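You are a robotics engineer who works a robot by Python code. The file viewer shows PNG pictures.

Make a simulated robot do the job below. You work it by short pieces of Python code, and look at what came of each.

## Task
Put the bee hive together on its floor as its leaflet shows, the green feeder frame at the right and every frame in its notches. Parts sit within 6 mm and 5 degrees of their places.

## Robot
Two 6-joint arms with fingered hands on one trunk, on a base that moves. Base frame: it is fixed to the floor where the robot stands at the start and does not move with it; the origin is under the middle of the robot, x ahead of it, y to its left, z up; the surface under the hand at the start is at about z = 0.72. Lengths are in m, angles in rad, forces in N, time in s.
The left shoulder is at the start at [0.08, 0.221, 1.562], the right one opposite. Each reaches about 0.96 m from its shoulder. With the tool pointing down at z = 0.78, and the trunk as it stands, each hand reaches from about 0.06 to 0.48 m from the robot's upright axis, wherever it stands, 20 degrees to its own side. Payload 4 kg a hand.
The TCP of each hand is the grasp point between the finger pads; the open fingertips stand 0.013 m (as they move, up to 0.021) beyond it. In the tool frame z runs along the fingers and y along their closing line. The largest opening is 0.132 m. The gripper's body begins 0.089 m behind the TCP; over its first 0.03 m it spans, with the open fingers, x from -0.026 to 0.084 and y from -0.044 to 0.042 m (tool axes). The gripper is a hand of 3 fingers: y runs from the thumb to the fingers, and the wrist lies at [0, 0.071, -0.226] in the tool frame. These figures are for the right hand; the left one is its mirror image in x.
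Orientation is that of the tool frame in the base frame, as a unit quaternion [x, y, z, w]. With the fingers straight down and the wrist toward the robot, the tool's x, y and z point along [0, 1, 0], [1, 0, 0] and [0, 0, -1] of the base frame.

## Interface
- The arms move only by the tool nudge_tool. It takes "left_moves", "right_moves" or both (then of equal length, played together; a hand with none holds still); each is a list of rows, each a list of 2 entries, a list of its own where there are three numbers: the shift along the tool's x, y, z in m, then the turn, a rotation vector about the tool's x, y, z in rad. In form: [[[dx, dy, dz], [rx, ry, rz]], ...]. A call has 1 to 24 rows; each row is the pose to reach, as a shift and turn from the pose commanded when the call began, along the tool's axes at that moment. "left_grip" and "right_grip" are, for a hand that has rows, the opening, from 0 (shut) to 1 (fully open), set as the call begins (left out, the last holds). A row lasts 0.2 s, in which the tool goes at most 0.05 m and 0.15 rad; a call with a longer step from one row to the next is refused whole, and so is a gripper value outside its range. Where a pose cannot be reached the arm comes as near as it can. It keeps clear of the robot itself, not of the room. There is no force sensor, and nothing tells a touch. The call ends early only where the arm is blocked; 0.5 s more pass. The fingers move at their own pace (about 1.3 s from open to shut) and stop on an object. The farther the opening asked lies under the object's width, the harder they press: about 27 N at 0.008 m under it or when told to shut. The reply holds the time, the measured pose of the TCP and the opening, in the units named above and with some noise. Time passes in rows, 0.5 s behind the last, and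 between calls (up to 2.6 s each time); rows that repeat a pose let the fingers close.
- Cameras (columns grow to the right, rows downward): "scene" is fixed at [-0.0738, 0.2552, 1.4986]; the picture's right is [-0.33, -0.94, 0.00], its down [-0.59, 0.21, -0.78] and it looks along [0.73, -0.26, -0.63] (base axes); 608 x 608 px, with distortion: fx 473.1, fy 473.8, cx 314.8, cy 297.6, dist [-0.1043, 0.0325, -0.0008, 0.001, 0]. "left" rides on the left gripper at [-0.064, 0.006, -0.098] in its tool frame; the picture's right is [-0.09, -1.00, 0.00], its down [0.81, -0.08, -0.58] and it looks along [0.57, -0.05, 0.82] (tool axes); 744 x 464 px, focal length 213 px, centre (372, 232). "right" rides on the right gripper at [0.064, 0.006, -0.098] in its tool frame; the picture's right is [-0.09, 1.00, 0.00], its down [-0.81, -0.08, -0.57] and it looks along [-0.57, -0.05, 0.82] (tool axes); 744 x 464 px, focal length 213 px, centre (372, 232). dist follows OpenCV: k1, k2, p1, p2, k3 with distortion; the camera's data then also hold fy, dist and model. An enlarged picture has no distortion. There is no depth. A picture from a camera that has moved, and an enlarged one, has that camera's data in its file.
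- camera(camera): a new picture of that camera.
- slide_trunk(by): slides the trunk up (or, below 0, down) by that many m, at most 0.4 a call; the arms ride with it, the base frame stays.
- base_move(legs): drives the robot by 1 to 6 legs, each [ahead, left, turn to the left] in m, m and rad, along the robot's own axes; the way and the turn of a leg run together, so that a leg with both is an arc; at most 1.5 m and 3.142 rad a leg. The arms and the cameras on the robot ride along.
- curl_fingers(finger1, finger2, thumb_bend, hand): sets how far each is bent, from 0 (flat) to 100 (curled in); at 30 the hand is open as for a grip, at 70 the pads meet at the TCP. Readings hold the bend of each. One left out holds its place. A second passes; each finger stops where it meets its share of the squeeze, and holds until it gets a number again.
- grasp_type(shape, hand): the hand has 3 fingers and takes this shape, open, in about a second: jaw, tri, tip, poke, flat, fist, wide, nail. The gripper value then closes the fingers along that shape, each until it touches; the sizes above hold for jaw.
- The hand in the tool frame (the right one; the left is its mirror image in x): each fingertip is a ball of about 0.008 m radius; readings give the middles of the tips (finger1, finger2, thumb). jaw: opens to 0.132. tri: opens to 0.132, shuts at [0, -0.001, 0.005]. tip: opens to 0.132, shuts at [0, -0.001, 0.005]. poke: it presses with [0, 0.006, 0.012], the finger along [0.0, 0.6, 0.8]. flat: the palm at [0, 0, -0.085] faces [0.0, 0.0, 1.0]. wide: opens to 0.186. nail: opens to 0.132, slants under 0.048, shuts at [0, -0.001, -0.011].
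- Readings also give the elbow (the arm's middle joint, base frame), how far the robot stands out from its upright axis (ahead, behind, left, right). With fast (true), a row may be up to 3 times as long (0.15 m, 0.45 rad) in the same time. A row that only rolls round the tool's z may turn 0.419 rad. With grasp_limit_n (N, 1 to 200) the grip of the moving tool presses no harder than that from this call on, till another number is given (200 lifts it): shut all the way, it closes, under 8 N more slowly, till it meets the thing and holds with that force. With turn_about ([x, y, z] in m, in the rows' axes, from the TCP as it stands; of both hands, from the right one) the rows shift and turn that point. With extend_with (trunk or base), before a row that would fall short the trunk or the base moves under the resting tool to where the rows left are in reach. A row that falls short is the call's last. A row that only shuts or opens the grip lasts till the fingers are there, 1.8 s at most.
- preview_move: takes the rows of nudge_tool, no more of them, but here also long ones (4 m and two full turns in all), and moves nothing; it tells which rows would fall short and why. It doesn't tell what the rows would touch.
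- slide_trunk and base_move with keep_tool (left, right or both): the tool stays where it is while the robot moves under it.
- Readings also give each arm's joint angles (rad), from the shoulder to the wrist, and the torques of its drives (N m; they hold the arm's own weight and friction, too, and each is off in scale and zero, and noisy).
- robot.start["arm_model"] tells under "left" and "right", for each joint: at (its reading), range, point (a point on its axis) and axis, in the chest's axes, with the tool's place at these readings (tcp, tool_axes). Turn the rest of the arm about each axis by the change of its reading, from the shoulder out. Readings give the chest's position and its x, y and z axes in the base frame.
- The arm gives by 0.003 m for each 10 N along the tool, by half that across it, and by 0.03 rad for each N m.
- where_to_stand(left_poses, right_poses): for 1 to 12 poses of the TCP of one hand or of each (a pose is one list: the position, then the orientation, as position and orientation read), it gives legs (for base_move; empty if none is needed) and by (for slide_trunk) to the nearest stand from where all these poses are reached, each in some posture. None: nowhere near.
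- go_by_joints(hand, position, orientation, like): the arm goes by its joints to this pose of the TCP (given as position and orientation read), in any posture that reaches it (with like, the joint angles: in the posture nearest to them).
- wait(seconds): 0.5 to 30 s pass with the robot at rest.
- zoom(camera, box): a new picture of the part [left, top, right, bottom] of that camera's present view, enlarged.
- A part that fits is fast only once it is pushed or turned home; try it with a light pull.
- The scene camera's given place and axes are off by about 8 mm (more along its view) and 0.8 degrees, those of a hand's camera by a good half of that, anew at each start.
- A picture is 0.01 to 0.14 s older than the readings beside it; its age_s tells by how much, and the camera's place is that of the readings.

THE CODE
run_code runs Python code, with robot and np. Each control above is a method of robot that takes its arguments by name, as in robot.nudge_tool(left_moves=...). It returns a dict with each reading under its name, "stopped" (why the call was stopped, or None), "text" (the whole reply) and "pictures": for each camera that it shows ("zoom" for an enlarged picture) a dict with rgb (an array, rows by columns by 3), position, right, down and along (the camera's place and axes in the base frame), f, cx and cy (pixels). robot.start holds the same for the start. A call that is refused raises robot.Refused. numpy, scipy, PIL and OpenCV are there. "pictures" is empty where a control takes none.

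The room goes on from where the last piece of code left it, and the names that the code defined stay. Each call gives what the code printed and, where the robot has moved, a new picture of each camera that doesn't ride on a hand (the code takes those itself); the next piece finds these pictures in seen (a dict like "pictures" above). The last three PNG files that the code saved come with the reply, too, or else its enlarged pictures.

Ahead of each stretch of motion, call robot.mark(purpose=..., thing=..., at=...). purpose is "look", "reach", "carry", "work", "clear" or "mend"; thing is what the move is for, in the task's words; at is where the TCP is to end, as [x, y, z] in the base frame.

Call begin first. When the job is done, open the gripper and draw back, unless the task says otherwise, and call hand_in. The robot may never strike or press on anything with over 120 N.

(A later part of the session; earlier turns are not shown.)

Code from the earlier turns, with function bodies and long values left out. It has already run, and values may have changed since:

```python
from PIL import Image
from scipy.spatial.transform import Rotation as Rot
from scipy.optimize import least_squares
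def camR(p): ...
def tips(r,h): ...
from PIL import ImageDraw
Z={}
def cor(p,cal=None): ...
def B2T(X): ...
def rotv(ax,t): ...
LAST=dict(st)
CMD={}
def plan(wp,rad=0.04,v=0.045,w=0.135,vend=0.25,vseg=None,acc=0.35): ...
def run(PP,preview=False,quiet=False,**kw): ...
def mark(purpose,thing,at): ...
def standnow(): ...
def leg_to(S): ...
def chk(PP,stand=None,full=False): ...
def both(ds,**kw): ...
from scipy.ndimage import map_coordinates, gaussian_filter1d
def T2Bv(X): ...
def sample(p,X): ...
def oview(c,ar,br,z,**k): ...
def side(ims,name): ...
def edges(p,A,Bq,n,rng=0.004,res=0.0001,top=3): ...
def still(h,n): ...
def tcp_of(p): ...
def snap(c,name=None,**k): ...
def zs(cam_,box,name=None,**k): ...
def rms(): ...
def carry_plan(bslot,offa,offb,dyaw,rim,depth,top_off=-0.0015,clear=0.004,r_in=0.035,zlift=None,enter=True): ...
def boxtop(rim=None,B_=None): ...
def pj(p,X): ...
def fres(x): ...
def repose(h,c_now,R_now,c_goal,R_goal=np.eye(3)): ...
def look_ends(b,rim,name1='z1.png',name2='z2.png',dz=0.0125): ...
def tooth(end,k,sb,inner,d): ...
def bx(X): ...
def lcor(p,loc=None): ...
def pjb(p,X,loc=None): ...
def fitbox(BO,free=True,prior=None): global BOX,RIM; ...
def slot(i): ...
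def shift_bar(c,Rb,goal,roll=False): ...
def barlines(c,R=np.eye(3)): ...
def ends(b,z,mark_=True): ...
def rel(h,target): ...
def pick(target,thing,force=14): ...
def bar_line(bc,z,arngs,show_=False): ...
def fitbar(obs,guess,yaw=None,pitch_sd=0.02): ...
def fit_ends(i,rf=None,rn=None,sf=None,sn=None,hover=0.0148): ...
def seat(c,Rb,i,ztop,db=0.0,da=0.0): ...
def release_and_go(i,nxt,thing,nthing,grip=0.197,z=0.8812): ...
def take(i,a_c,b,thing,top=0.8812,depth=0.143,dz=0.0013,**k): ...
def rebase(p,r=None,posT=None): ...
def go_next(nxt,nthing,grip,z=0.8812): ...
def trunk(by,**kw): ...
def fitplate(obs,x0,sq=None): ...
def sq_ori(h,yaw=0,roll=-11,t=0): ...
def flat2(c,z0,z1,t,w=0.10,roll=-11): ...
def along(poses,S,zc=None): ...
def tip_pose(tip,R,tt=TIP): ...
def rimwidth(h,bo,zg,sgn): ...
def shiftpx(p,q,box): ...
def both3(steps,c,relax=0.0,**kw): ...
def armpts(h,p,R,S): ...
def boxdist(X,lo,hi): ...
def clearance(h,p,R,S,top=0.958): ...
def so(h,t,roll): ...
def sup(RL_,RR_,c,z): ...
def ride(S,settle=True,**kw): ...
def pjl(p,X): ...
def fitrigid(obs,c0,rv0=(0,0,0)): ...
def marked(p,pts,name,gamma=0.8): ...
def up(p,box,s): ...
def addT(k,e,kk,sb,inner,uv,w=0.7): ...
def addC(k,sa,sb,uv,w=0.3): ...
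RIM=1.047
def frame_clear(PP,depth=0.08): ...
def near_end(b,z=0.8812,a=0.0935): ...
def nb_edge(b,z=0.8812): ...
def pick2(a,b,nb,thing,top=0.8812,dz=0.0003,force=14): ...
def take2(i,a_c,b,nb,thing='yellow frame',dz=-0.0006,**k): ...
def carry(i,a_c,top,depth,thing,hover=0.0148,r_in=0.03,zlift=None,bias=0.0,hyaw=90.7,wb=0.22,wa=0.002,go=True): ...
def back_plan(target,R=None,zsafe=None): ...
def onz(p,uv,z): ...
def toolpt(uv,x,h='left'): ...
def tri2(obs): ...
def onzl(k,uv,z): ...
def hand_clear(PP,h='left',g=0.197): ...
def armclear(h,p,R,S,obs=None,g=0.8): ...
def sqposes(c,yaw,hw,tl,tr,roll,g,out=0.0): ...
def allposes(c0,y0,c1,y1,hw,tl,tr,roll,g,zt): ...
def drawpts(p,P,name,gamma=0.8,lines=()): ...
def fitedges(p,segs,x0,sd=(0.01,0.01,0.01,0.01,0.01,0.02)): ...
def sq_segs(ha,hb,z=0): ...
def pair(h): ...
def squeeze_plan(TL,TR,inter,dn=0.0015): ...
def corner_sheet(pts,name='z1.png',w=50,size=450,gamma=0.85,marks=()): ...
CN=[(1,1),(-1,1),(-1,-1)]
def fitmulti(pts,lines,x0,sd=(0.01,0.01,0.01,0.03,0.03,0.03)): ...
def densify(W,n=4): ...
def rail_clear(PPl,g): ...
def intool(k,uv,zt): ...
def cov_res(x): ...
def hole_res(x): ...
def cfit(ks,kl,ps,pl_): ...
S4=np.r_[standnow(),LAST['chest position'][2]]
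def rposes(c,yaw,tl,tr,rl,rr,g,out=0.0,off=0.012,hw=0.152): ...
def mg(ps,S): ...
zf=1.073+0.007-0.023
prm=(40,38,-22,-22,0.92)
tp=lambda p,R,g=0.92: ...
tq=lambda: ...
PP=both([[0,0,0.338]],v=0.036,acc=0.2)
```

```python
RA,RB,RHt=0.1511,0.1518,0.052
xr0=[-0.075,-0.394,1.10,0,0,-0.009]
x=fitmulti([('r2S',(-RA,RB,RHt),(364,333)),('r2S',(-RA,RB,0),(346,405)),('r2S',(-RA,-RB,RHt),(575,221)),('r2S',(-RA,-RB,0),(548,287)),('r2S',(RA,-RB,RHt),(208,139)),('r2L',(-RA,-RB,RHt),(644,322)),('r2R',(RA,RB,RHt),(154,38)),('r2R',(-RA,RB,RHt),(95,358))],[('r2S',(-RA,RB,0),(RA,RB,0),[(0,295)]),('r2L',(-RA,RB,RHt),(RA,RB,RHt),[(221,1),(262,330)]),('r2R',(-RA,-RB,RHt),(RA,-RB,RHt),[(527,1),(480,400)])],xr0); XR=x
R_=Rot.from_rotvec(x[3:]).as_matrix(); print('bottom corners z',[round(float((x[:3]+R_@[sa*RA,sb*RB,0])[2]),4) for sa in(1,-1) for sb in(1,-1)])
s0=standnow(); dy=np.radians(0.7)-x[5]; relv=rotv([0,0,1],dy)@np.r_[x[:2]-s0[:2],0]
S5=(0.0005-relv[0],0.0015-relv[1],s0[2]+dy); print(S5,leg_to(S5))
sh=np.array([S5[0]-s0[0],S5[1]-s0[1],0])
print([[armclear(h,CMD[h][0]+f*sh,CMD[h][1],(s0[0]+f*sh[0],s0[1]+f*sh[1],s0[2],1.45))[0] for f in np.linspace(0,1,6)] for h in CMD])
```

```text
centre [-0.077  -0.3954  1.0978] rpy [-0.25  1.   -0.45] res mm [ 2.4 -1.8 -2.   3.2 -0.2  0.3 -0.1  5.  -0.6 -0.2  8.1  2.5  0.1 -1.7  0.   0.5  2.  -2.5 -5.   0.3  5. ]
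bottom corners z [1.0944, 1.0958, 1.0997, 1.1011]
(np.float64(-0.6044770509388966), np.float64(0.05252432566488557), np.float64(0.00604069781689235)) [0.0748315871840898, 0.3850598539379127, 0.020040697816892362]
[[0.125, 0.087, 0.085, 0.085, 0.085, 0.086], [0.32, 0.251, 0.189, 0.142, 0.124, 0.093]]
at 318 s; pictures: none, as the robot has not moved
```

```python
ride(S5,settle=True)
print(B2T(tips(LAST,'left')).round(4).tolist(),B2T(tips(LAST,'right')).round(4).tolist())
Z['r3L']=snap('left'); Z['r3R']=snap('right'); Image.fromarray(np.concatenate([Z['r3L']['rgb'],Z['r3R']['rgb']],1)).save('z2.png')
corner_sheet([bx((sa*0.145,sb*0.145,0.06)) for sa,sb in CN],w=60,marks=[bx((sa*RA,sb*RB,z)) for sa,sb in CN for z in(0.051,0.103)])
```

```text
left [-0.0287  0.0954  1.15  ] yaw 77.3 w 0.121 err [ 0.0013  0.0091 -0.0042] [0.017 0.013 0.024] q [-0.098  0.173  2.161  0.986 -1.539  1.677]
right [-0.0042 -0.0941  1.1512] yaw -77.0 w 0.122 err [ 0.002  -0.0106 -0.004 ] [-0.019  0.003 -0.018] q [ 0.178  0.26   2.054  1.175 -1.726  1.583]
base [-0.609   0.0523] -0.06 chest z 1.4495 t 333.9
[[-0.0023, 0.1576, 1.1353], [-0.0203, 0.1592, 1.1197], [-0.0424, 0.0278, 1.1664]] [[0.0235, -0.1571, 1.1355], [0.0047, -0.1556, 1.1209], [-0.0173, -0.0274, 1.1674]]
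at 334 s; pictures: scene, z2.png, z1.png
```

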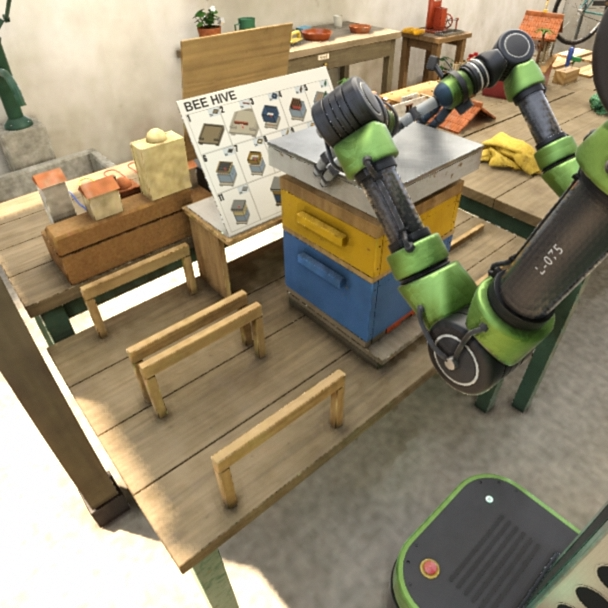

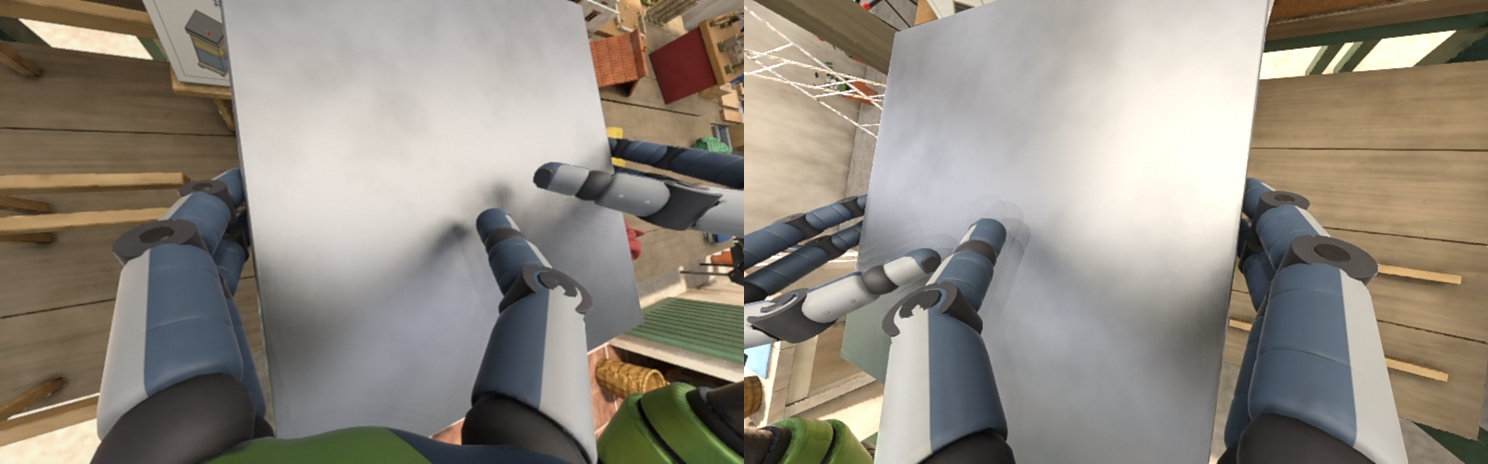

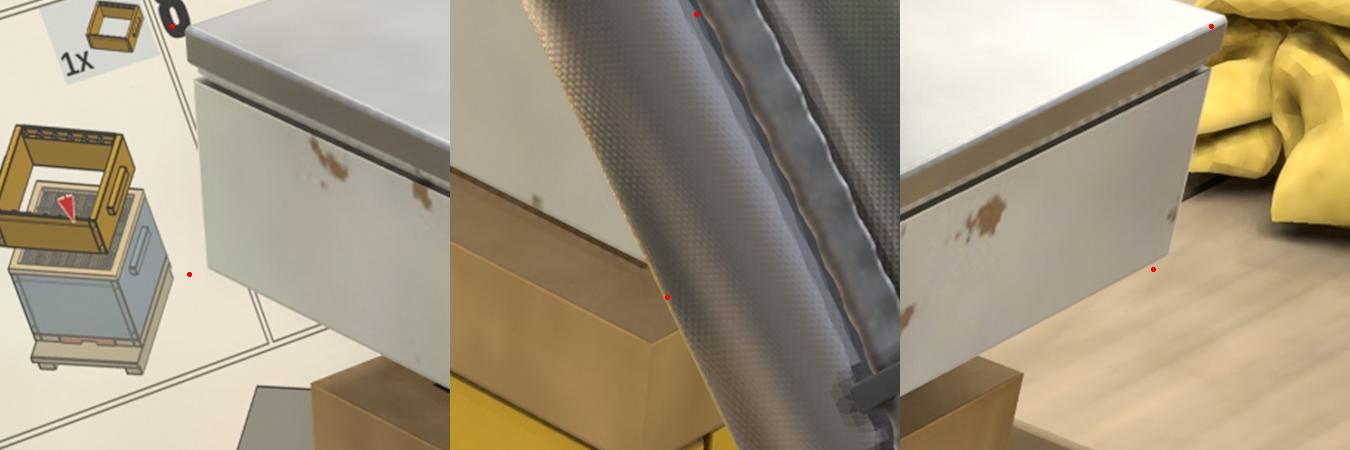

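```python
Z['r3F']=zs('scene',[290,95,490,195]); 
sheet=[up(Z['r3L'],(600,290,680,360),5),up(Z['r3R'],(110,10,190,80),5),up(Z['r3R'],(70,320,150,390),5)]
for k,q in zip(('uL','uR1','uR2'),sheet): Z[k]=q
side([Image.fromarray(q['rgb']) for q in sheet],'z1.png')
print('crown corners',[onzl(k,uv,1.0735).tolist() for k,uv in(('c0',(311,384)),('c1',(652,344)),('c2',(1023,373)))])
for z in(1.096,1.099,1.102):
    a_,b_=onzl('c0',(208,267),z),onzl('c2',(1168,254),z); print(z,a_,b_,((a_+b_)/2).round(4),(np.linalg.norm(a_-b_)/2/2**.5).round(4),'left edge',onzl('c1',(450,166),z)[:2],onzl('c1',(645,265),z)[:2],onzl('c0',(435,386),z)[:2],'near edge',onzl('c2',(900,391),z)[:2])
print('on battens: wood corners',[onzl('r0S',uv,0.743).tolist() for uv in((248,568),)],[onzl('rfS',uv,0.743).tolist() for uv in((267,502),(513,314))],'metal',[onzl('rfS',uv,0.795).tolist() for uv in((286,439),(538,252),(152,85))])
print('ledge corner by left cam',onzl('r3L',(173,82),0.9375),'was (0.181,0.252)')
Z['r3l']=zs('left',[120,20,280,120],'z2.png'); Z['r3r']=zs('right',[470,240,744,411],'z3.png')
```

```text
crown corners [[0.1332, 0.1384, 1.0735], [-0.1358, 0.1338, 1.0735], [-0.1327, -0.1368, 1.0735]]
1.096 [0.1525 0.1488 1.096 ] [-0.1445 -0.1642  1.096 ] [ 0.004  -0.0077  1.096 ] 0.1526 left edge [-0.0961  0.145 ] [-0.1414  0.1447] [0.0787 0.1493] near edge [-0.1444 -0.0688]
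1.099 [0.1471 0.1528 1.099 ] [-0.1478 -0.158   1.099 ] [-0.0003 -0.0026  1.099 ] 0.1515 left edge [-0.0997  0.149 ] [-0.1447  0.1487] [0.0739 0.1532] near edge [-0.1477 -0.0633]
1.102 [0.1417 0.1567 1.102 ] [-0.151  -0.1517  1.102 ] [-0.0047  0.0025  1.102 ] 0.1503 left edge [-0.1032  0.153 ] [-0.1479  0.1527] [0.069  0.1571] near edge [-0.1509 -0.0577]
on battens: wood corners [[-0.2266, -0.2427, 0.743]] [[-0.2261, -0.243, 0.743], [-0.2306, -0.5433, 0.743]] metal [[-0.2271, -0.2382, 0.795], [-0.2315, -0.5405, 0.795], [0.0718, -0.5443, 0.795]]
ledge corner by left cam [0.1916 0.2541 0.9375] was (0.181,0.252)
at 334 s; pictures: z1.png, z2.png, z3.png
```

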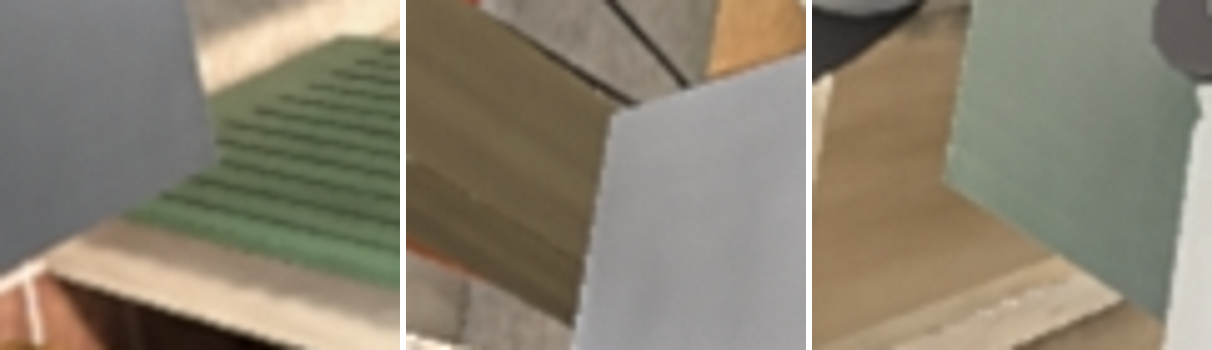

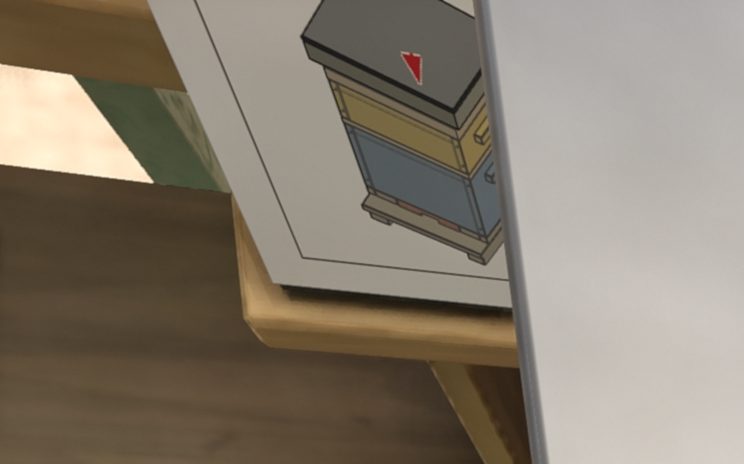

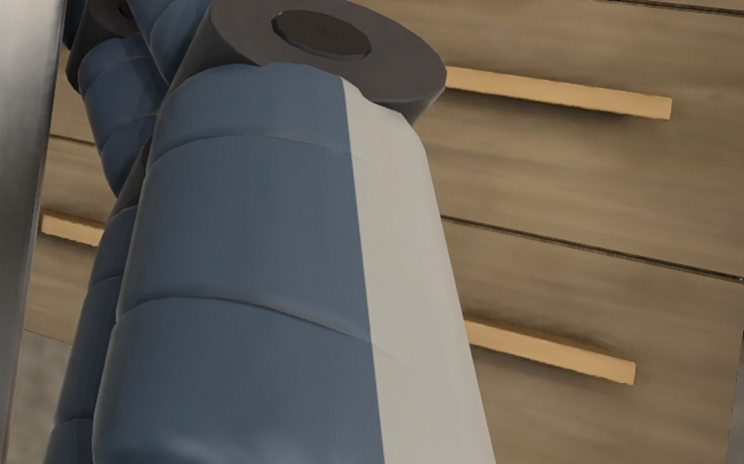

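```python
from scipy.ndimage import map_coordinates, gaussian_filter
MA,MB,MZ=0.1520,0.1520,0.0512
def edge_pts(k,x,sides,rng=7):
    "strongest edges near the predicted outline of the metal top"
    p=Z[k]; R=Rot.from_rotvec(x[3:6]).as_matrix(); im=gaussian_filter(np.sqrt(p['rgb'].astype(float)+4),(0.7,0.7,0)); S=sq_segs(MA,MB,MZ); out=[]; H,Wd=im.shape[:2]
    for s,ts in sides.items():
        A,B_=[x[:3]+R@np.array(v) for v in S[s]]
        for t in ts:
            X=A+t*(B_-A); u=pjl(k,X)[0]; u2=pjl(k,X+0.002*(B_-A)/0.3)[0]; d=(u2-u)/np.linalg.norm(u2-u); n=np.array([-d[1],d[0]])
            if (pjl(k,X+(x[:3]+R@[0,0,MZ]-X)*0.02)[0]-u)@n>0: n=-n
            if not(8<u[0]<Wd-8 and 3<u[1]<H-3): continue
            o=np.arange(-rng,rng,0.1); pr=np.mean([np.stack([map_coordinates(im[...,c],[u[1]+o*n[1]+j*d[1],u[0]+o*n[0]+j*d[0]],order=1,mode='nearest') for c in range(3)],1) for j in(-2,-1,0,1,2)],0)
            g=np.linalg.norm(np.gradient(pr,axis=0),axis=1); g=gaussian_filter1d(g,3); i=g.argmax(); out.append((k,s,u+o[i]*n))
    return out
x0=np.array([-0.0762,-0.393,0.743,0,0,-0.0091]); x3=np.array([-0.001,0.0,1.1,0,0.012,0.008])
ls=np.linspace
sidesL=dict(L=list(ls(0.2,0.35,3))+list(ls(0.58,0.8,5)),R=list(ls(0.03,0.25,4))+list(ls(0.7,0.97,5)),N=ls(0.02,0.2,4))
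sidesR=dict(R=list(ls(0.25,0.4,3))+list(ls(0.62,0.82,5)),L=ls(0.65,0.97,6),F=ls(0.6,0.97,5),N=ls(0.88,0.98,3))
E0=edge_pts('r0L',x0,sidesL)+edge_pts('r0R',x0,sidesR); E3=edge_pts('r3L',x3,sidesL)+edge_pts('r3R',x3,sidesR)
ims=[]
for ks in(('r0L','r0R'),('r3L','r3R')):
    row=[]
    for k in ks:
        im=Image.fromarray(Z[k]['rgb']); d=ImageDraw.Draw(im)
        for kk,s,uv in E0+E3:
            if kk==k: d.ellipse([uv[0]-1.5,uv[1]-1.5,uv[0]+1.5,uv[1]+1.5],fill=(255,0,0))
        row.append(np.array(im))
    ims.append(np.concatenate(row,1))
Image.fromarray(np.concatenate(ims,0)).save('z1.png')
```

```text
at 334 s; pictures: z1.png
```

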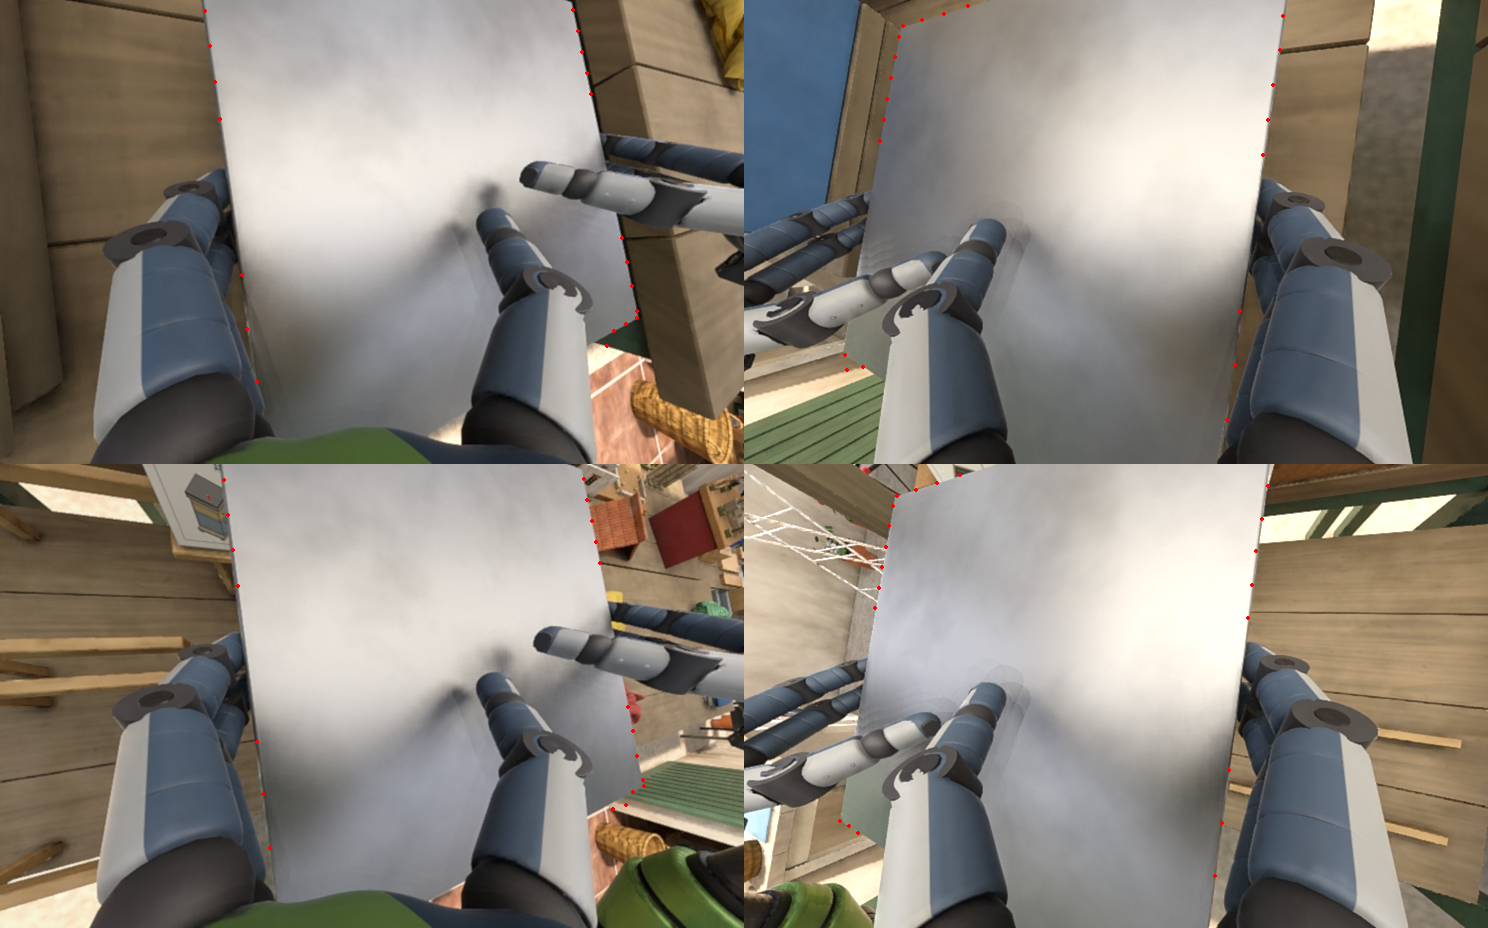

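```python
def shifted(k,d1,d2):
    q=cor(Z[k]); R=camR(q); d=d1+d2; q=dict(q); q['position']=np.array(q['position'])+R@d[:3]; q['right'],q['down'],q['along']=(R@Rot.from_rotvec(d[3:]).as_matrix()).T; return q
def roof_fit(E0,E3,spts,slines,x3,keys=('r0L','r0R','r3L','r3R')):
    S=sq_segs(MA,MB,MZ)
    def res(v):
        xa=v[:6]; xb=np.r_[v[6:8],0.743,0,0,v[8]]; mnt={'L':v[9:15],'R':v[15:21]}; err=dict(zip(keys,v[21:45].reshape(4,6))); hw,mh=v[45],v[46]
        Q={k:shifted(k,mnt[k[-1]],err[k]) for k in keys}; r=[]
        for E,x in((E0,xb),(E3,xa)):
            R=Rot.from_rotvec(x[3:]).as_matrix()
            for k,s,uv in E:
                A,B_=[x[:3]+R@np.array(w) for w in S[s]]; q=Q[k]; o=np.array(q['position']); n=np.cross(T2Bv(A[None])[0]-o,T2Bv(B_[None])[0]-o); n/=np.linalg.norm(n)
                d=np.array(q['along'])+np.array(q['right'])*(uv[0]-q['cx'])/q['f']+np.array(q['down'])*(uv[1]-q['cy'])/q['f']; r.append(n@d/np.linalg.norm(d)*q['f']/0.8)
        R=Rot.from_rotvec(xa[3:]).as_matrix(); n0=len(r)
        for k,(sa,sb,z),uv in spts: r+=list((pjl(k,xa[:3]+R@[sa*hw,sb*hw,z*mh])[0]-uv)/2.5)
        for k,s,uvs in slines:
            a,b=pjl(k,np.array([xa[:3]+R@np.array(w) for w in sq_segs(hw,hw,0)[s]])); n=np.array([-(b-a)[1],(b-a)[0]]); n/=np.linalg.norm(n); r+=[(np.array(uv)-a)@n/2.5 for uv in uvs]
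        res.n=(n0,len(r))
        return np.r_[r,(v[6:9]-[-0.0762,-0.393,-0.0091])/[0.0015,0.0015,0.004],v[9:21]/np.tile([.003]*3+[.008]*3,2),v[21:45]/np.tile([.0012]*3+[.004]*3,4),(hw-0.150)/0.0006,(mh-0.041)/0.003]
    s=least_squares(res,np.r_[x3,-0.0762,-0.393,-0.0091,np.zeros(36),0.150,0.041],x_scale=0.001,loss='soft_l1'); v=s.x
    sd=np.sqrt(np.diag(np.linalg.inv(s.jac.T@s.jac)))
    print('roof',v[:3].round(4),'+-',(sd[:3]*1000).round(1),'rpy',np.degrees(v[3:6]).round(2),'+-',np.degrees(sd[3:6]).round(2),'half',v[45].round(4),'wood h',v[46].round(4)); print('scene res',s.fun[res.n[0]:res.n[1]].round(1),'hand rms',np.sqrt(np.mean(np.minimum(s.fun[:res.n[0]]**2,9))).round(2),'reading errs',(v[21:45].reshape(4,6)*1000).round(1).tolist())
    return v
v=roof_fit(E0,E3,[('c0',(1,1,0),(208,267)),('c0',(1,1,1),(194,79)),('c2',(-1,-1,0),(1168,254)),('c2',(-1,-1,1),(1211,67))],[('c1','L',[(450,166),(645,265)]),('c0','L',[(435,386)]),('c2','N',[(900,391)])],x3)
```

```text
roof [-0.001   0.0001  1.1   ] +- [1.1 1.2 0.8] rpy [-0.37  0.56  0.13] +- [0.13 0.21 0.26] half 0.1507 wood h 0.04
scene res [ 0.   0.3 -0.1  0.  -0.3 -0.2 -0.4 -0.2  0.3 -0.2 -1.6  1.1] hand rms 0.78 reading errs [[-0.3, 0.4, 0.0, 1.3, -0.7, 0.1], [0.2, -0.0, -0.4, 1.1, 0.1, -0.2], [0.3, -0.1, -0.2, -0.1, 2.2, -0.5], [-0.4, 0.2, 0.2, -0.9, -0.3, 1.0]]
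at 334 s; pictures: none, as the robot has not moved
```

```python
c=v[:3]+[0,0,0.027]; rv=np.array([-v[3],-v[4],np.radians(0.75)-v[5]]); d=np.r_[0.0005-v[0],0.0014-v[1],0]
PP=both3([(d+[0,0,-0.012],rv),(d+[0,0,1.0665-v[2]],rv)],c,v=0.007,rad=0.004); chk(PP)
run(PP); print(B2T(tips(LAST,'left')).round(4).tolist(),B2T(tips(LAST,'right')).round(4).tolist(),tq())
corner_sheet([bx((sa*0.145,sb*0.145,0.03)) for sa,sb in CN],w=60,marks=[bx((sa*0.1507,sb*0.1507-0.0007,z)) for sa,sb in CN for z in(1.0665-RIM,1.1065-RIM)])
```

```text
left min margin 0.39 at row 1 of 7; max pitch 1.53; min elbow z 1.08
right min margin 0.26 at row 1 of 7; max pitch 1.71; min elbow z 1.09
7 rows
left [-0.0281  0.0931  1.117 ] yaw 77.7 w 0.121 err [ 0.0017  0.006  -0.0039] [0.014 0.011 0.024] q [-0.101  0.117  2.117  0.979 -1.471  1.588]
right [-0.001  -0.0934  1.1172] yaw -76.5 w 0.1215 err [ 0.0031 -0.011  -0.0039] [-0.014  0.006 -0.023] q [ 0.18   0.213  1.998  1.173 -1.684  1.484]
base [-0.6091  0.0522] -0.06 chest z 1.4495 t 335.8
[[-0.0015, 0.1562, 1.1023], [-0.02, 0.157, 1.087], [-0.0412, 0.0253, 1.133]] [[0.0271, -0.1561, 1.1011], [0.0085, -0.1546, 1.0863], [-0.0147, -0.0271, 1.134]] {'left': array([-14.96,  16.  ,  -0.39,  11.57,   8.6 ,   1.49,  -1.04]), 'right': array([-12.49,  11.77,  -0.62,  10.27,   6.71,   0.13,  -0.29])}
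at 336 s; pictures: scene, z1.png
```

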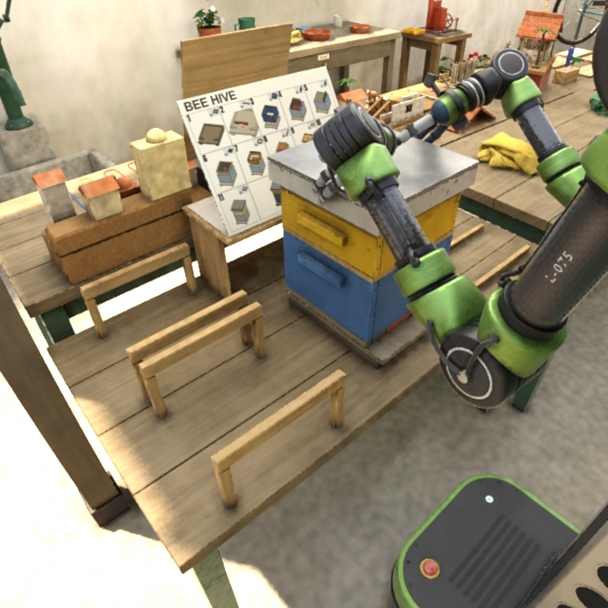

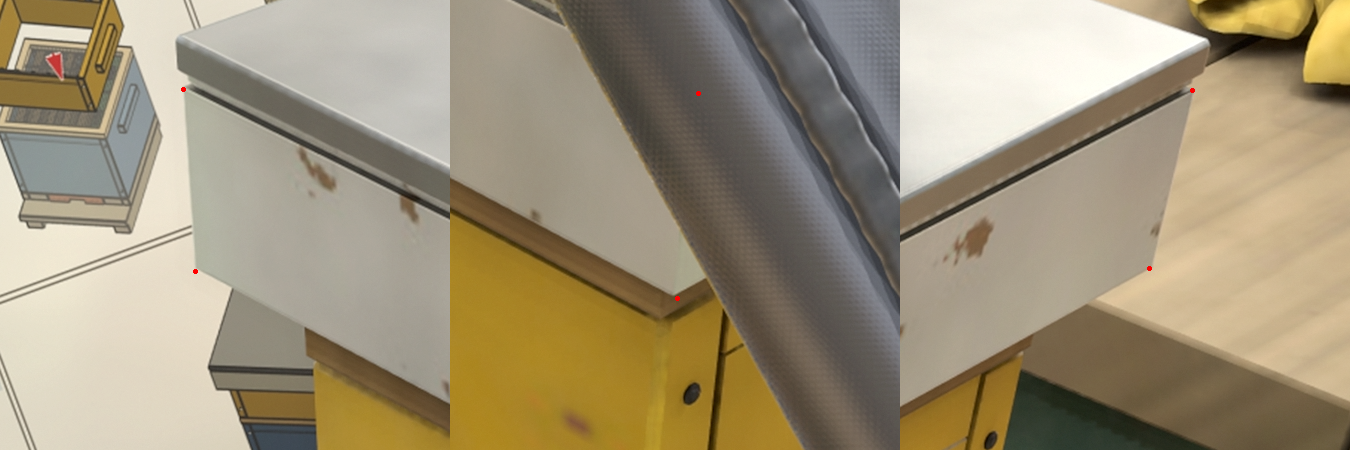

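```python
run(both([[0,0,-0.0245]],v=0.007)); print(B2T(tips(LAST,'left')).round(4).tolist(),B2T(tips(LAST,'right')).round(4).tolist(),tq())
corner_sheet([bx((sa*0.145,sb*0.145,0.01)) for sa,sb in CN],w=60,marks=[bx((sa*0.1507,sb*0.1507-0.0007,z)) for sa,sb in CN for z in(1.042-RIM,1.082-RIM)])
```

```text
6 rows
left [-0.0281  0.0933  1.0947] yaw 77.7 w 0.1209 err [ 0.0017  0.0062 -0.0017] [0.012 0.012 0.023] q [-0.099  0.082  2.08   0.988 -1.431  1.527]
right [-0.0014 -0.0938  1.0939] yaw -76.4 w 0.1221 err [ 0.0027 -0.0114 -0.0027] [-0.013  0.004 -0.023] q [ 0.18   0.18   1.962  1.168 -1.656  1.419]
base [-0.609   0.0523] -0.06 chest z 1.4495 t 337.6
[[-0.0014, 0.1564, 1.0799], [-0.02, 0.1572, 1.0646], [-0.0412, 0.0255, 1.1108]] [[0.0268, -0.1565, 1.0777], [0.0082, -0.1549, 1.0629], [-0.0151, -0.0275, 1.1107]] {'left': array([-14.49,  15.8 ,  -0.44,  11.86,   8.54,   1.16,  -1.09]), 'right': array([-11.53,  11.29,  -0.75,  10.81,   6.57,  -0.25,  -0.31])}
at 338 s; pictures: scene, z1.png
```

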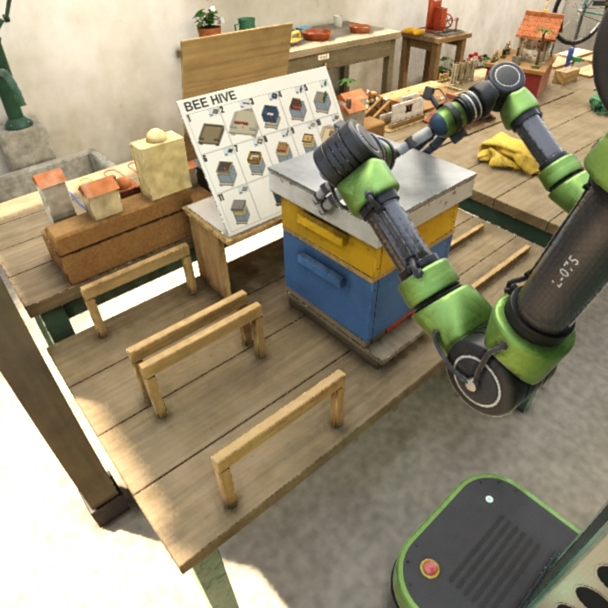

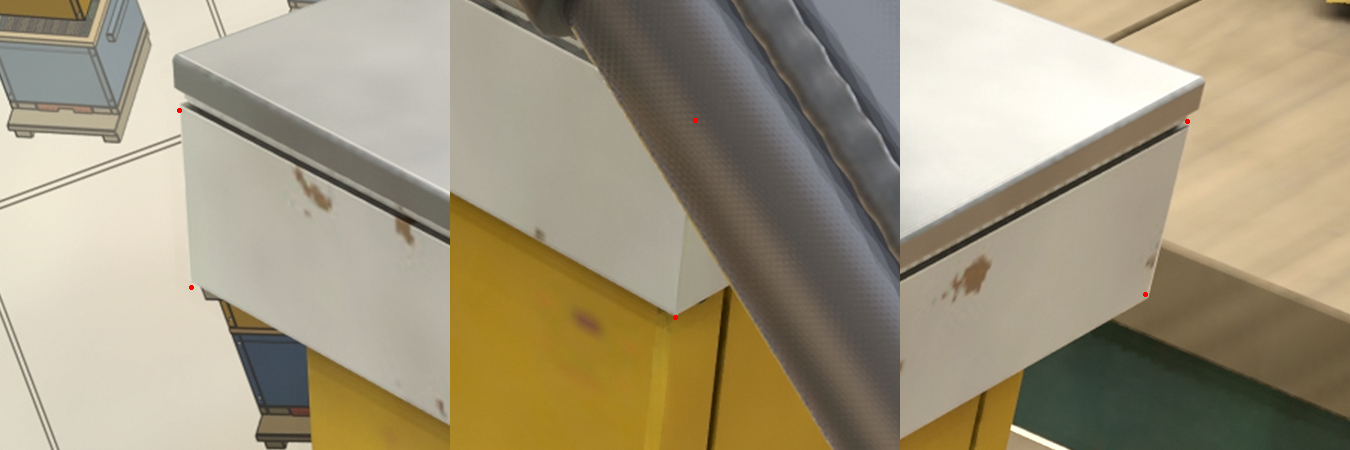

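```python
run(both([[0,0,-0.005]],v=0.003)); print(B2T(tips(LAST,'left')).round(4).tolist(),B2T(tips(LAST,'right')).round(4).tolist(),tq())
corner_sheet([bx((sa*0.145,sb*0.145,0.01)) for sa,sb in CN],w=60,marks=[bx((sa*0.1507,sb*0.1507-0.0007,z)) for sa,sb in CN for z in(1.042-RIM,1.082-RIM)])
```

```text
4 rows
left [-0.0284  0.0944  1.0887] yaw 77.7 w 0.1213 err [ 0.0014  0.0073 -0.0027] [0.012 0.012 0.023] q [-0.099  0.075  2.07   0.99  -1.424  1.515]
right [ 0.     -0.0915  1.0885] yaw -76.5 w 0.1221 err [ 0.0041 -0.009  -0.0031] [-0.014  0.006 -0.023] q [ 0.178  0.176  1.95   1.166 -1.649  1.403]
base [-0.609   0.0523] -0.06 chest z 1.4495 t 338.7
[[-0.0017, 0.1575, 1.0739], [-0.0203, 0.1583, 1.0586], [-0.0415, 0.0266, 1.1048]] [[0.0281, -0.1542, 1.0724], [0.0095, -0.1526, 1.0576], [-0.0136, -0.0251, 1.1053]] {'left': array([-13.94,  16.55,  -0.48,  11.95,   8.64,   1.04,  -1.07]), 'right': array([-12.15,  12.06,  -0.54,  10.37,   6.67,  -0.42,  -0.29])}
at 339 s; pictures: scene, z1.png
```

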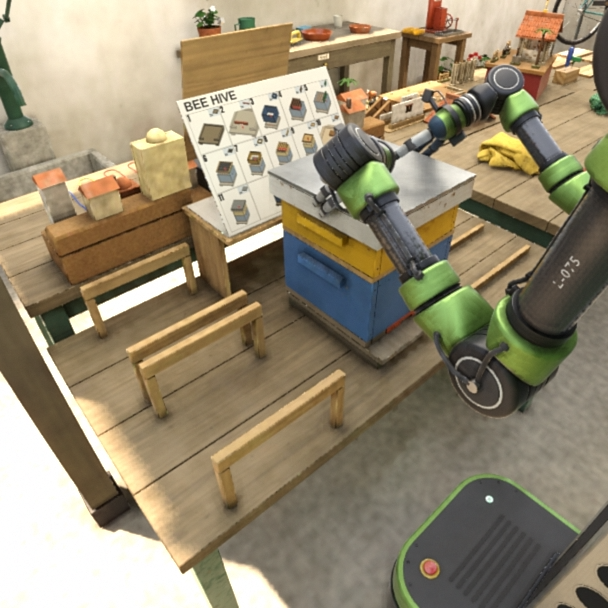

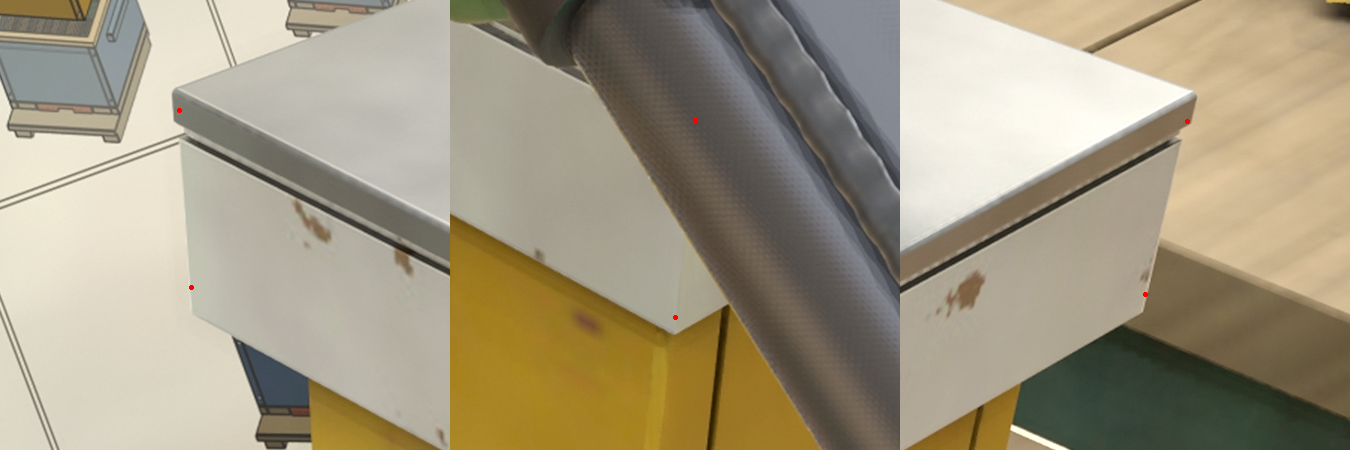

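```python
run(both([[0,0,-0.007]],v=0.003)); print(B2T(tips(LAST,'left')).round(4).tolist(),B2T(tips(LAST,'right')).round(4).tolist(),tq())
corner_sheet([bx((sa*0.145,sb*0.145,0.01)) for sa,sb in CN],w=60,marks=[bx((sa*0.1507,sb*0.1507-0.0007,z)) for sa,sb in CN for z in(1.030-RIM,1.070-RIM)])
```

```text
5 rows
left [-0.0299  0.0968  1.0838] yaw 77.5 w 0.1209 err [-0.0001  0.0097 -0.0006] [ 0.022 -0.002  0.023] q [-0.101  0.068  2.065  0.984 -1.415  1.492]
right [-0.0007 -0.0927  1.0848] yaw -76.3 w 0.1219 err [ 0.0034 -0.0103  0.0002] [-0.025 -0.004 -0.022] q [ 0.178  0.171  1.944  1.159 -1.646  1.386]
base [-0.609   0.0523] -0.06 chest z 1.4505 t 340.2
[[-0.0026, 0.1597, 1.0708], [-0.022, 0.16, 1.0547], [-0.0432, 0.0289, 1.099]] [[0.0272, -0.1542, 1.0698], [0.0087, -0.1545, 1.0551], [-0.0146, -0.0262, 1.1007]] {'left': array([-14.31,  12.5 ,  -0.49,   8.31,   8.11,   0.08,  -0.2 ]), 'right': array([-12.18,   9.13,  -0.53,   7.92,   5.75,  -1.04,   0.26])}
at 340 s; pictures: scene, z1.png
```

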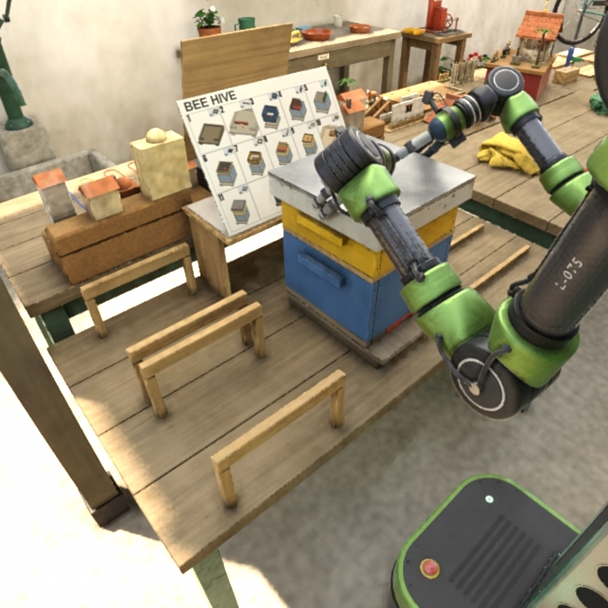

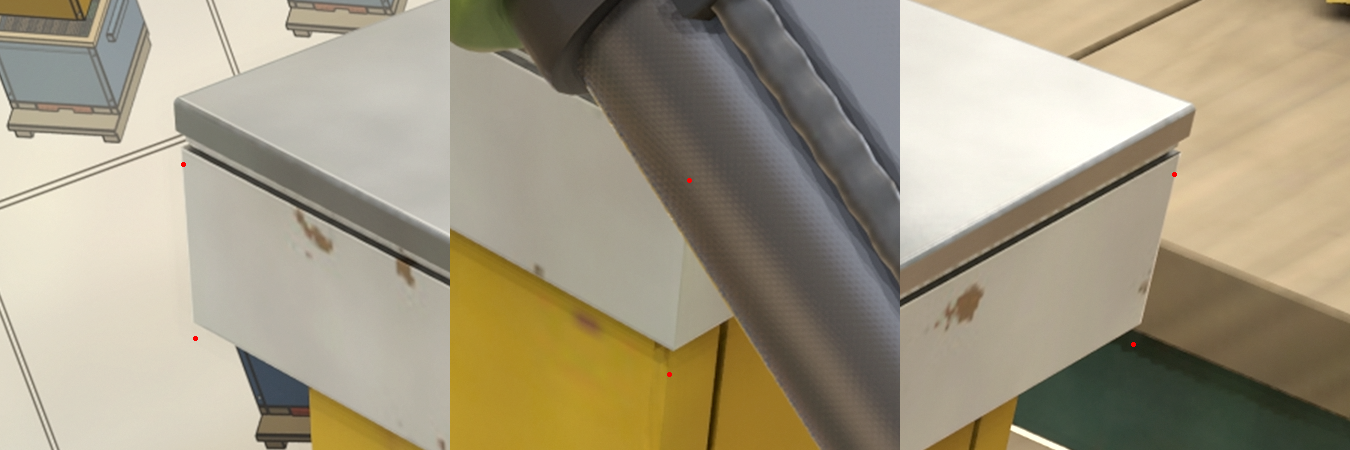

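```python
for z in(1.033,1.034,1.035):
    P3=np.array([onzl(k,uv,z) for k,uv in(('c0',(194,321)),('c1',(674,351)),('c2',(1141,322)))]); print(z,P3[:,:2].tolist(),'centre',((P3[0]+P3[2])/2)[:2].round(4),'sides',np.linalg.norm(P3[0]-P3[1]).round(4),np.linalg.norm(P3[2]-P3[1]).round(4),'yaw',np.degrees(np.arctan2(*(P3[0]-P3[1])[1::-1])).round(2),np.degrees(np.arctan2(*(P3[1]-P3[2])[1::-1])).round(2)-90)
print('tips mid',((pair('left')+pair('right'))/2).round(4))
S4=np.r_[standnow(),LAST['chest position'][2]]
pL,RL=CMD['left']; pR,RR=CMD['right']
WL=[(pL+[0,0.028,0.003],RL),(pL+[-0.01,0.045,0.04],RL),(np.array([-0.17,0.25,1.16]),sq_ori('left',0,-12,45))]
WR=[(pR+[0,-0.028,0.003],RR),(pR+[-0.01,-0.045,0.04],RR),(np.array([-0.15,-0.25,1.16]),sq_ori('right',0,-12,45))]
PP=plan({'left':WL,'right':WR},rad=[0.008,0.025],v=0.04,vseg=[0.009,0.025,0.04],acc=0.3); chk(PP)
ROOF={'roof':((-0.153,-0.152,1.03),(0.154,0.155,1.087))}
for h in PP: print(h,[round(float(boxdist(np.array(tp(p,R)),*ROOF['roof']).min()-0.009),3) for p,R in PP[h]],min(armclear(h,p,R,S4,ROOF) for p,R in PP[h][4:]))
run(PP,preview=True)
```

```text
1.033 [[0.1509, 0.1528], [-0.1507, 0.1474], [-0.1461, -0.1561]] centre [ 0.0024 -0.0016] sides 0.3016 0.3035 yaw 1.03 0.8700000000000045
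1.034 [[0.1493, 0.1539], [-0.1516, 0.1486], [-0.1471, -0.1543]] centre [ 0.0011 -0.0002] sides 0.3009 0.3029 yaw 1.01 0.8499999999999943
1.035 [[0.1478, 0.1551], [-0.1526, 0.1497], [-0.148, -0.1525]] centre [-0.0001  0.0013] sides 0.3004 0.3022 yaw 1.03 0.8700000000000045
tips mid [0.0028 0.0028 1.0626]
left min margin -0.06 at row 11 of 11; max pitch 1.85; min elbow z 1.07
right min margin -0.06 at row 11 of 11; max pitch 2.03; min elbow z 1.08
left [-0.006, 0.003, 0.009, 0.02, 0.033, 0.05, 0.056, 0.062, 0.067, 0.074, 0.079] (0.064, 14)
right [-0.008, 0.001, 0.009, 0.018, 0.031, 0.052, 0.057, 0.062, 0.067, 0.073, 0.077] (0.063, 14)
11 rows; left hand would fall short: row 11 (row 11: joint 3 at its end (1 is at the shoulder); short by 0.011 m and 0.017 rad; the last pose is in reach with the trunk moved by 0.05 m; with extend_with the robot looks for a place from which the rows are in reach)
right hand would fall short: row 11 (row 11: joint 5 at its end (1 is at the shoulder); short by 0.013 m and 0.017 rad; the last pose is in reach with the trunk moved by 0.05 m; with extend_with the robot looks for a place from which the rows are in reach)
left fingertips at the last pose, as now bent (base frame): [[0.47, 0.078, 1.155], [0.454, 0.072, 1.138], [0.494, -0.058, 1.167]]
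right fingertips at the last pose, as now bent (base frame): [[0.729, -0.5, 1.155], [0.713, -0.506, 1.138], [0.65, -0.386, 1.167]]
at 340 s; pictures: scene
```

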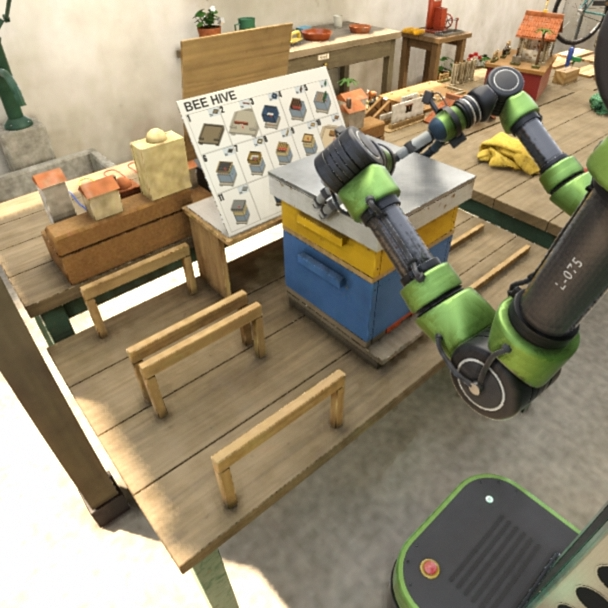

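```python
WL[-1]=(np.array([-0.10,0.30,1.14]),sq_ori('left',0,-8,48)); WR[-1]=(np.array([-0.075,-0.30,1.14]),sq_ori('right',0,-8,48))
PP=plan({'left':WL,'right':WR},rad=[0.008,0.025],v=0.04,vseg=[0.009,0.025,0.04],acc=0.3); chk(PP)
if 'every row' in run(PP,preview=True)['text']:
    mark('clear','roof',WL[-1][0]); run(PP,left_grip=1.0,right_grip=1.0)
    corner_sheet([bx((sa*0.145,sb*0.145,0.01)) for sa,sb in CN],w=60,marks=[bx((sa*0.1507,sb*0.1507-0.0007,z)) for sa,sb in CN for z in(1.0345-RIM,1.0745-RIM)])
    Z['eL']=snap('left'); Z['eR']=snap('right'); Image.fromarray(np.concatenate([Z['eL']['rgb'],Z['eR']['rgb']],1)).save('z2.png')
    Z['eS']=zs('scene',[245,130,495,380],'z3.png',gamma=0.85)
```

```text
left min margin 0.16 at row 11 of 11; max pitch 1.79; min elbow z 1.07
right min margin 0.04 at row 11 of 11; max pitch 1.93; min elbow z 1.09
11 rows; every row is in reach
left fingertips at the last pose, as now bent (base frame): [[0.512, 0.151, 1.139], [0.498, 0.145, 1.121], [0.543, 0.015, 1.144]]
right fingertips at the last pose, as now bent (base frame): [[0.814, -0.52, 1.139], [0.8, -0.526, 1.122], [0.741, -0.402, 1.144]]
11 rows
left [-0.0997  0.3002  1.1402] yaw 83.8 w 0.1313 err [0.0003 0.0002 0.0002] [-0.002  0.003 -0.004] q [ 0.445 -0.033  2.372  1.14  -1.796  1.344]
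right [-0.0737 -0.3017  1.1414] yaw -83.7 w 0.1318 err [ 0.0013 -0.0017  0.0014] [0.002 0.    0.006] q [ 0.682  0.155  2.145  1.271 -1.939  1.239]
base [-0.609   0.0523] -0.06 chest z 1.4497 t 343.2
at 343 s; pictures: scene, z1.png, z2.png, z3.png
```

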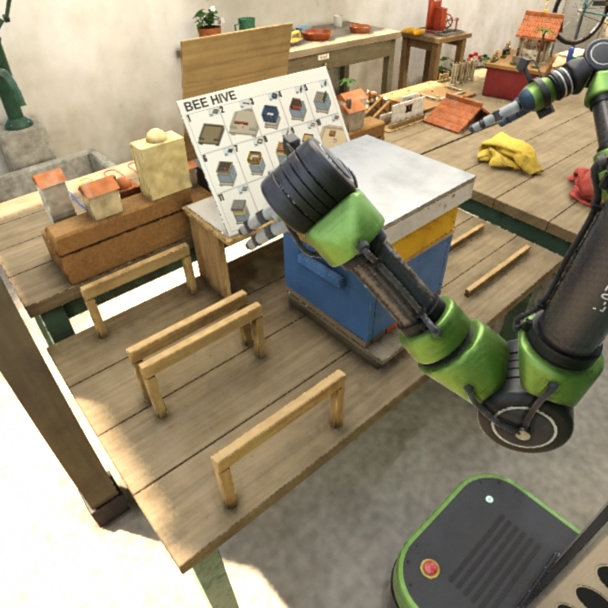

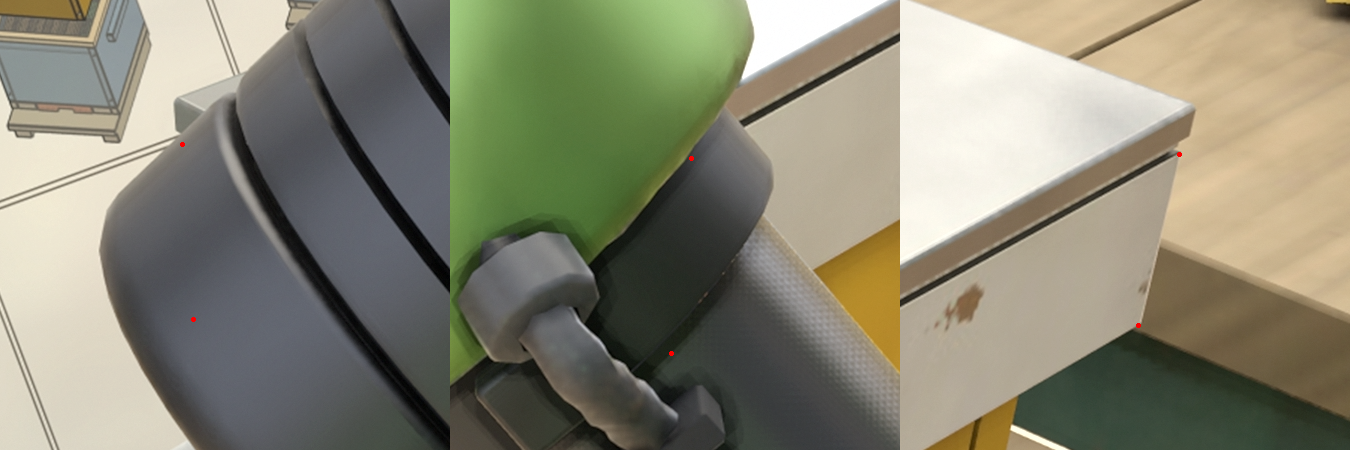

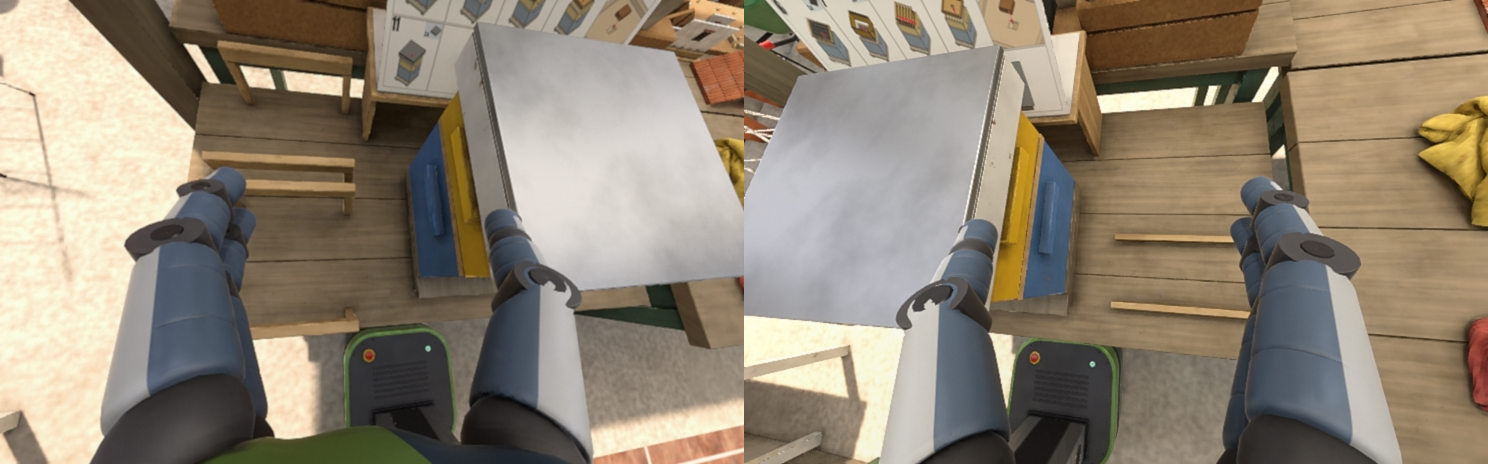

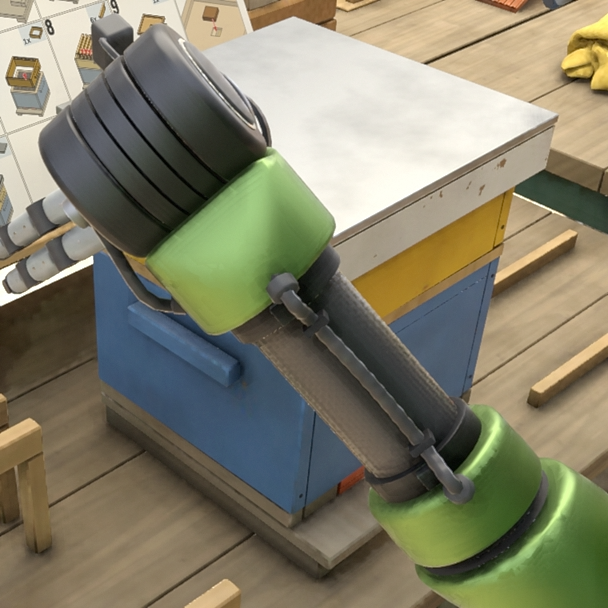

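Request:
hand_in()

```text
Handed in.
```

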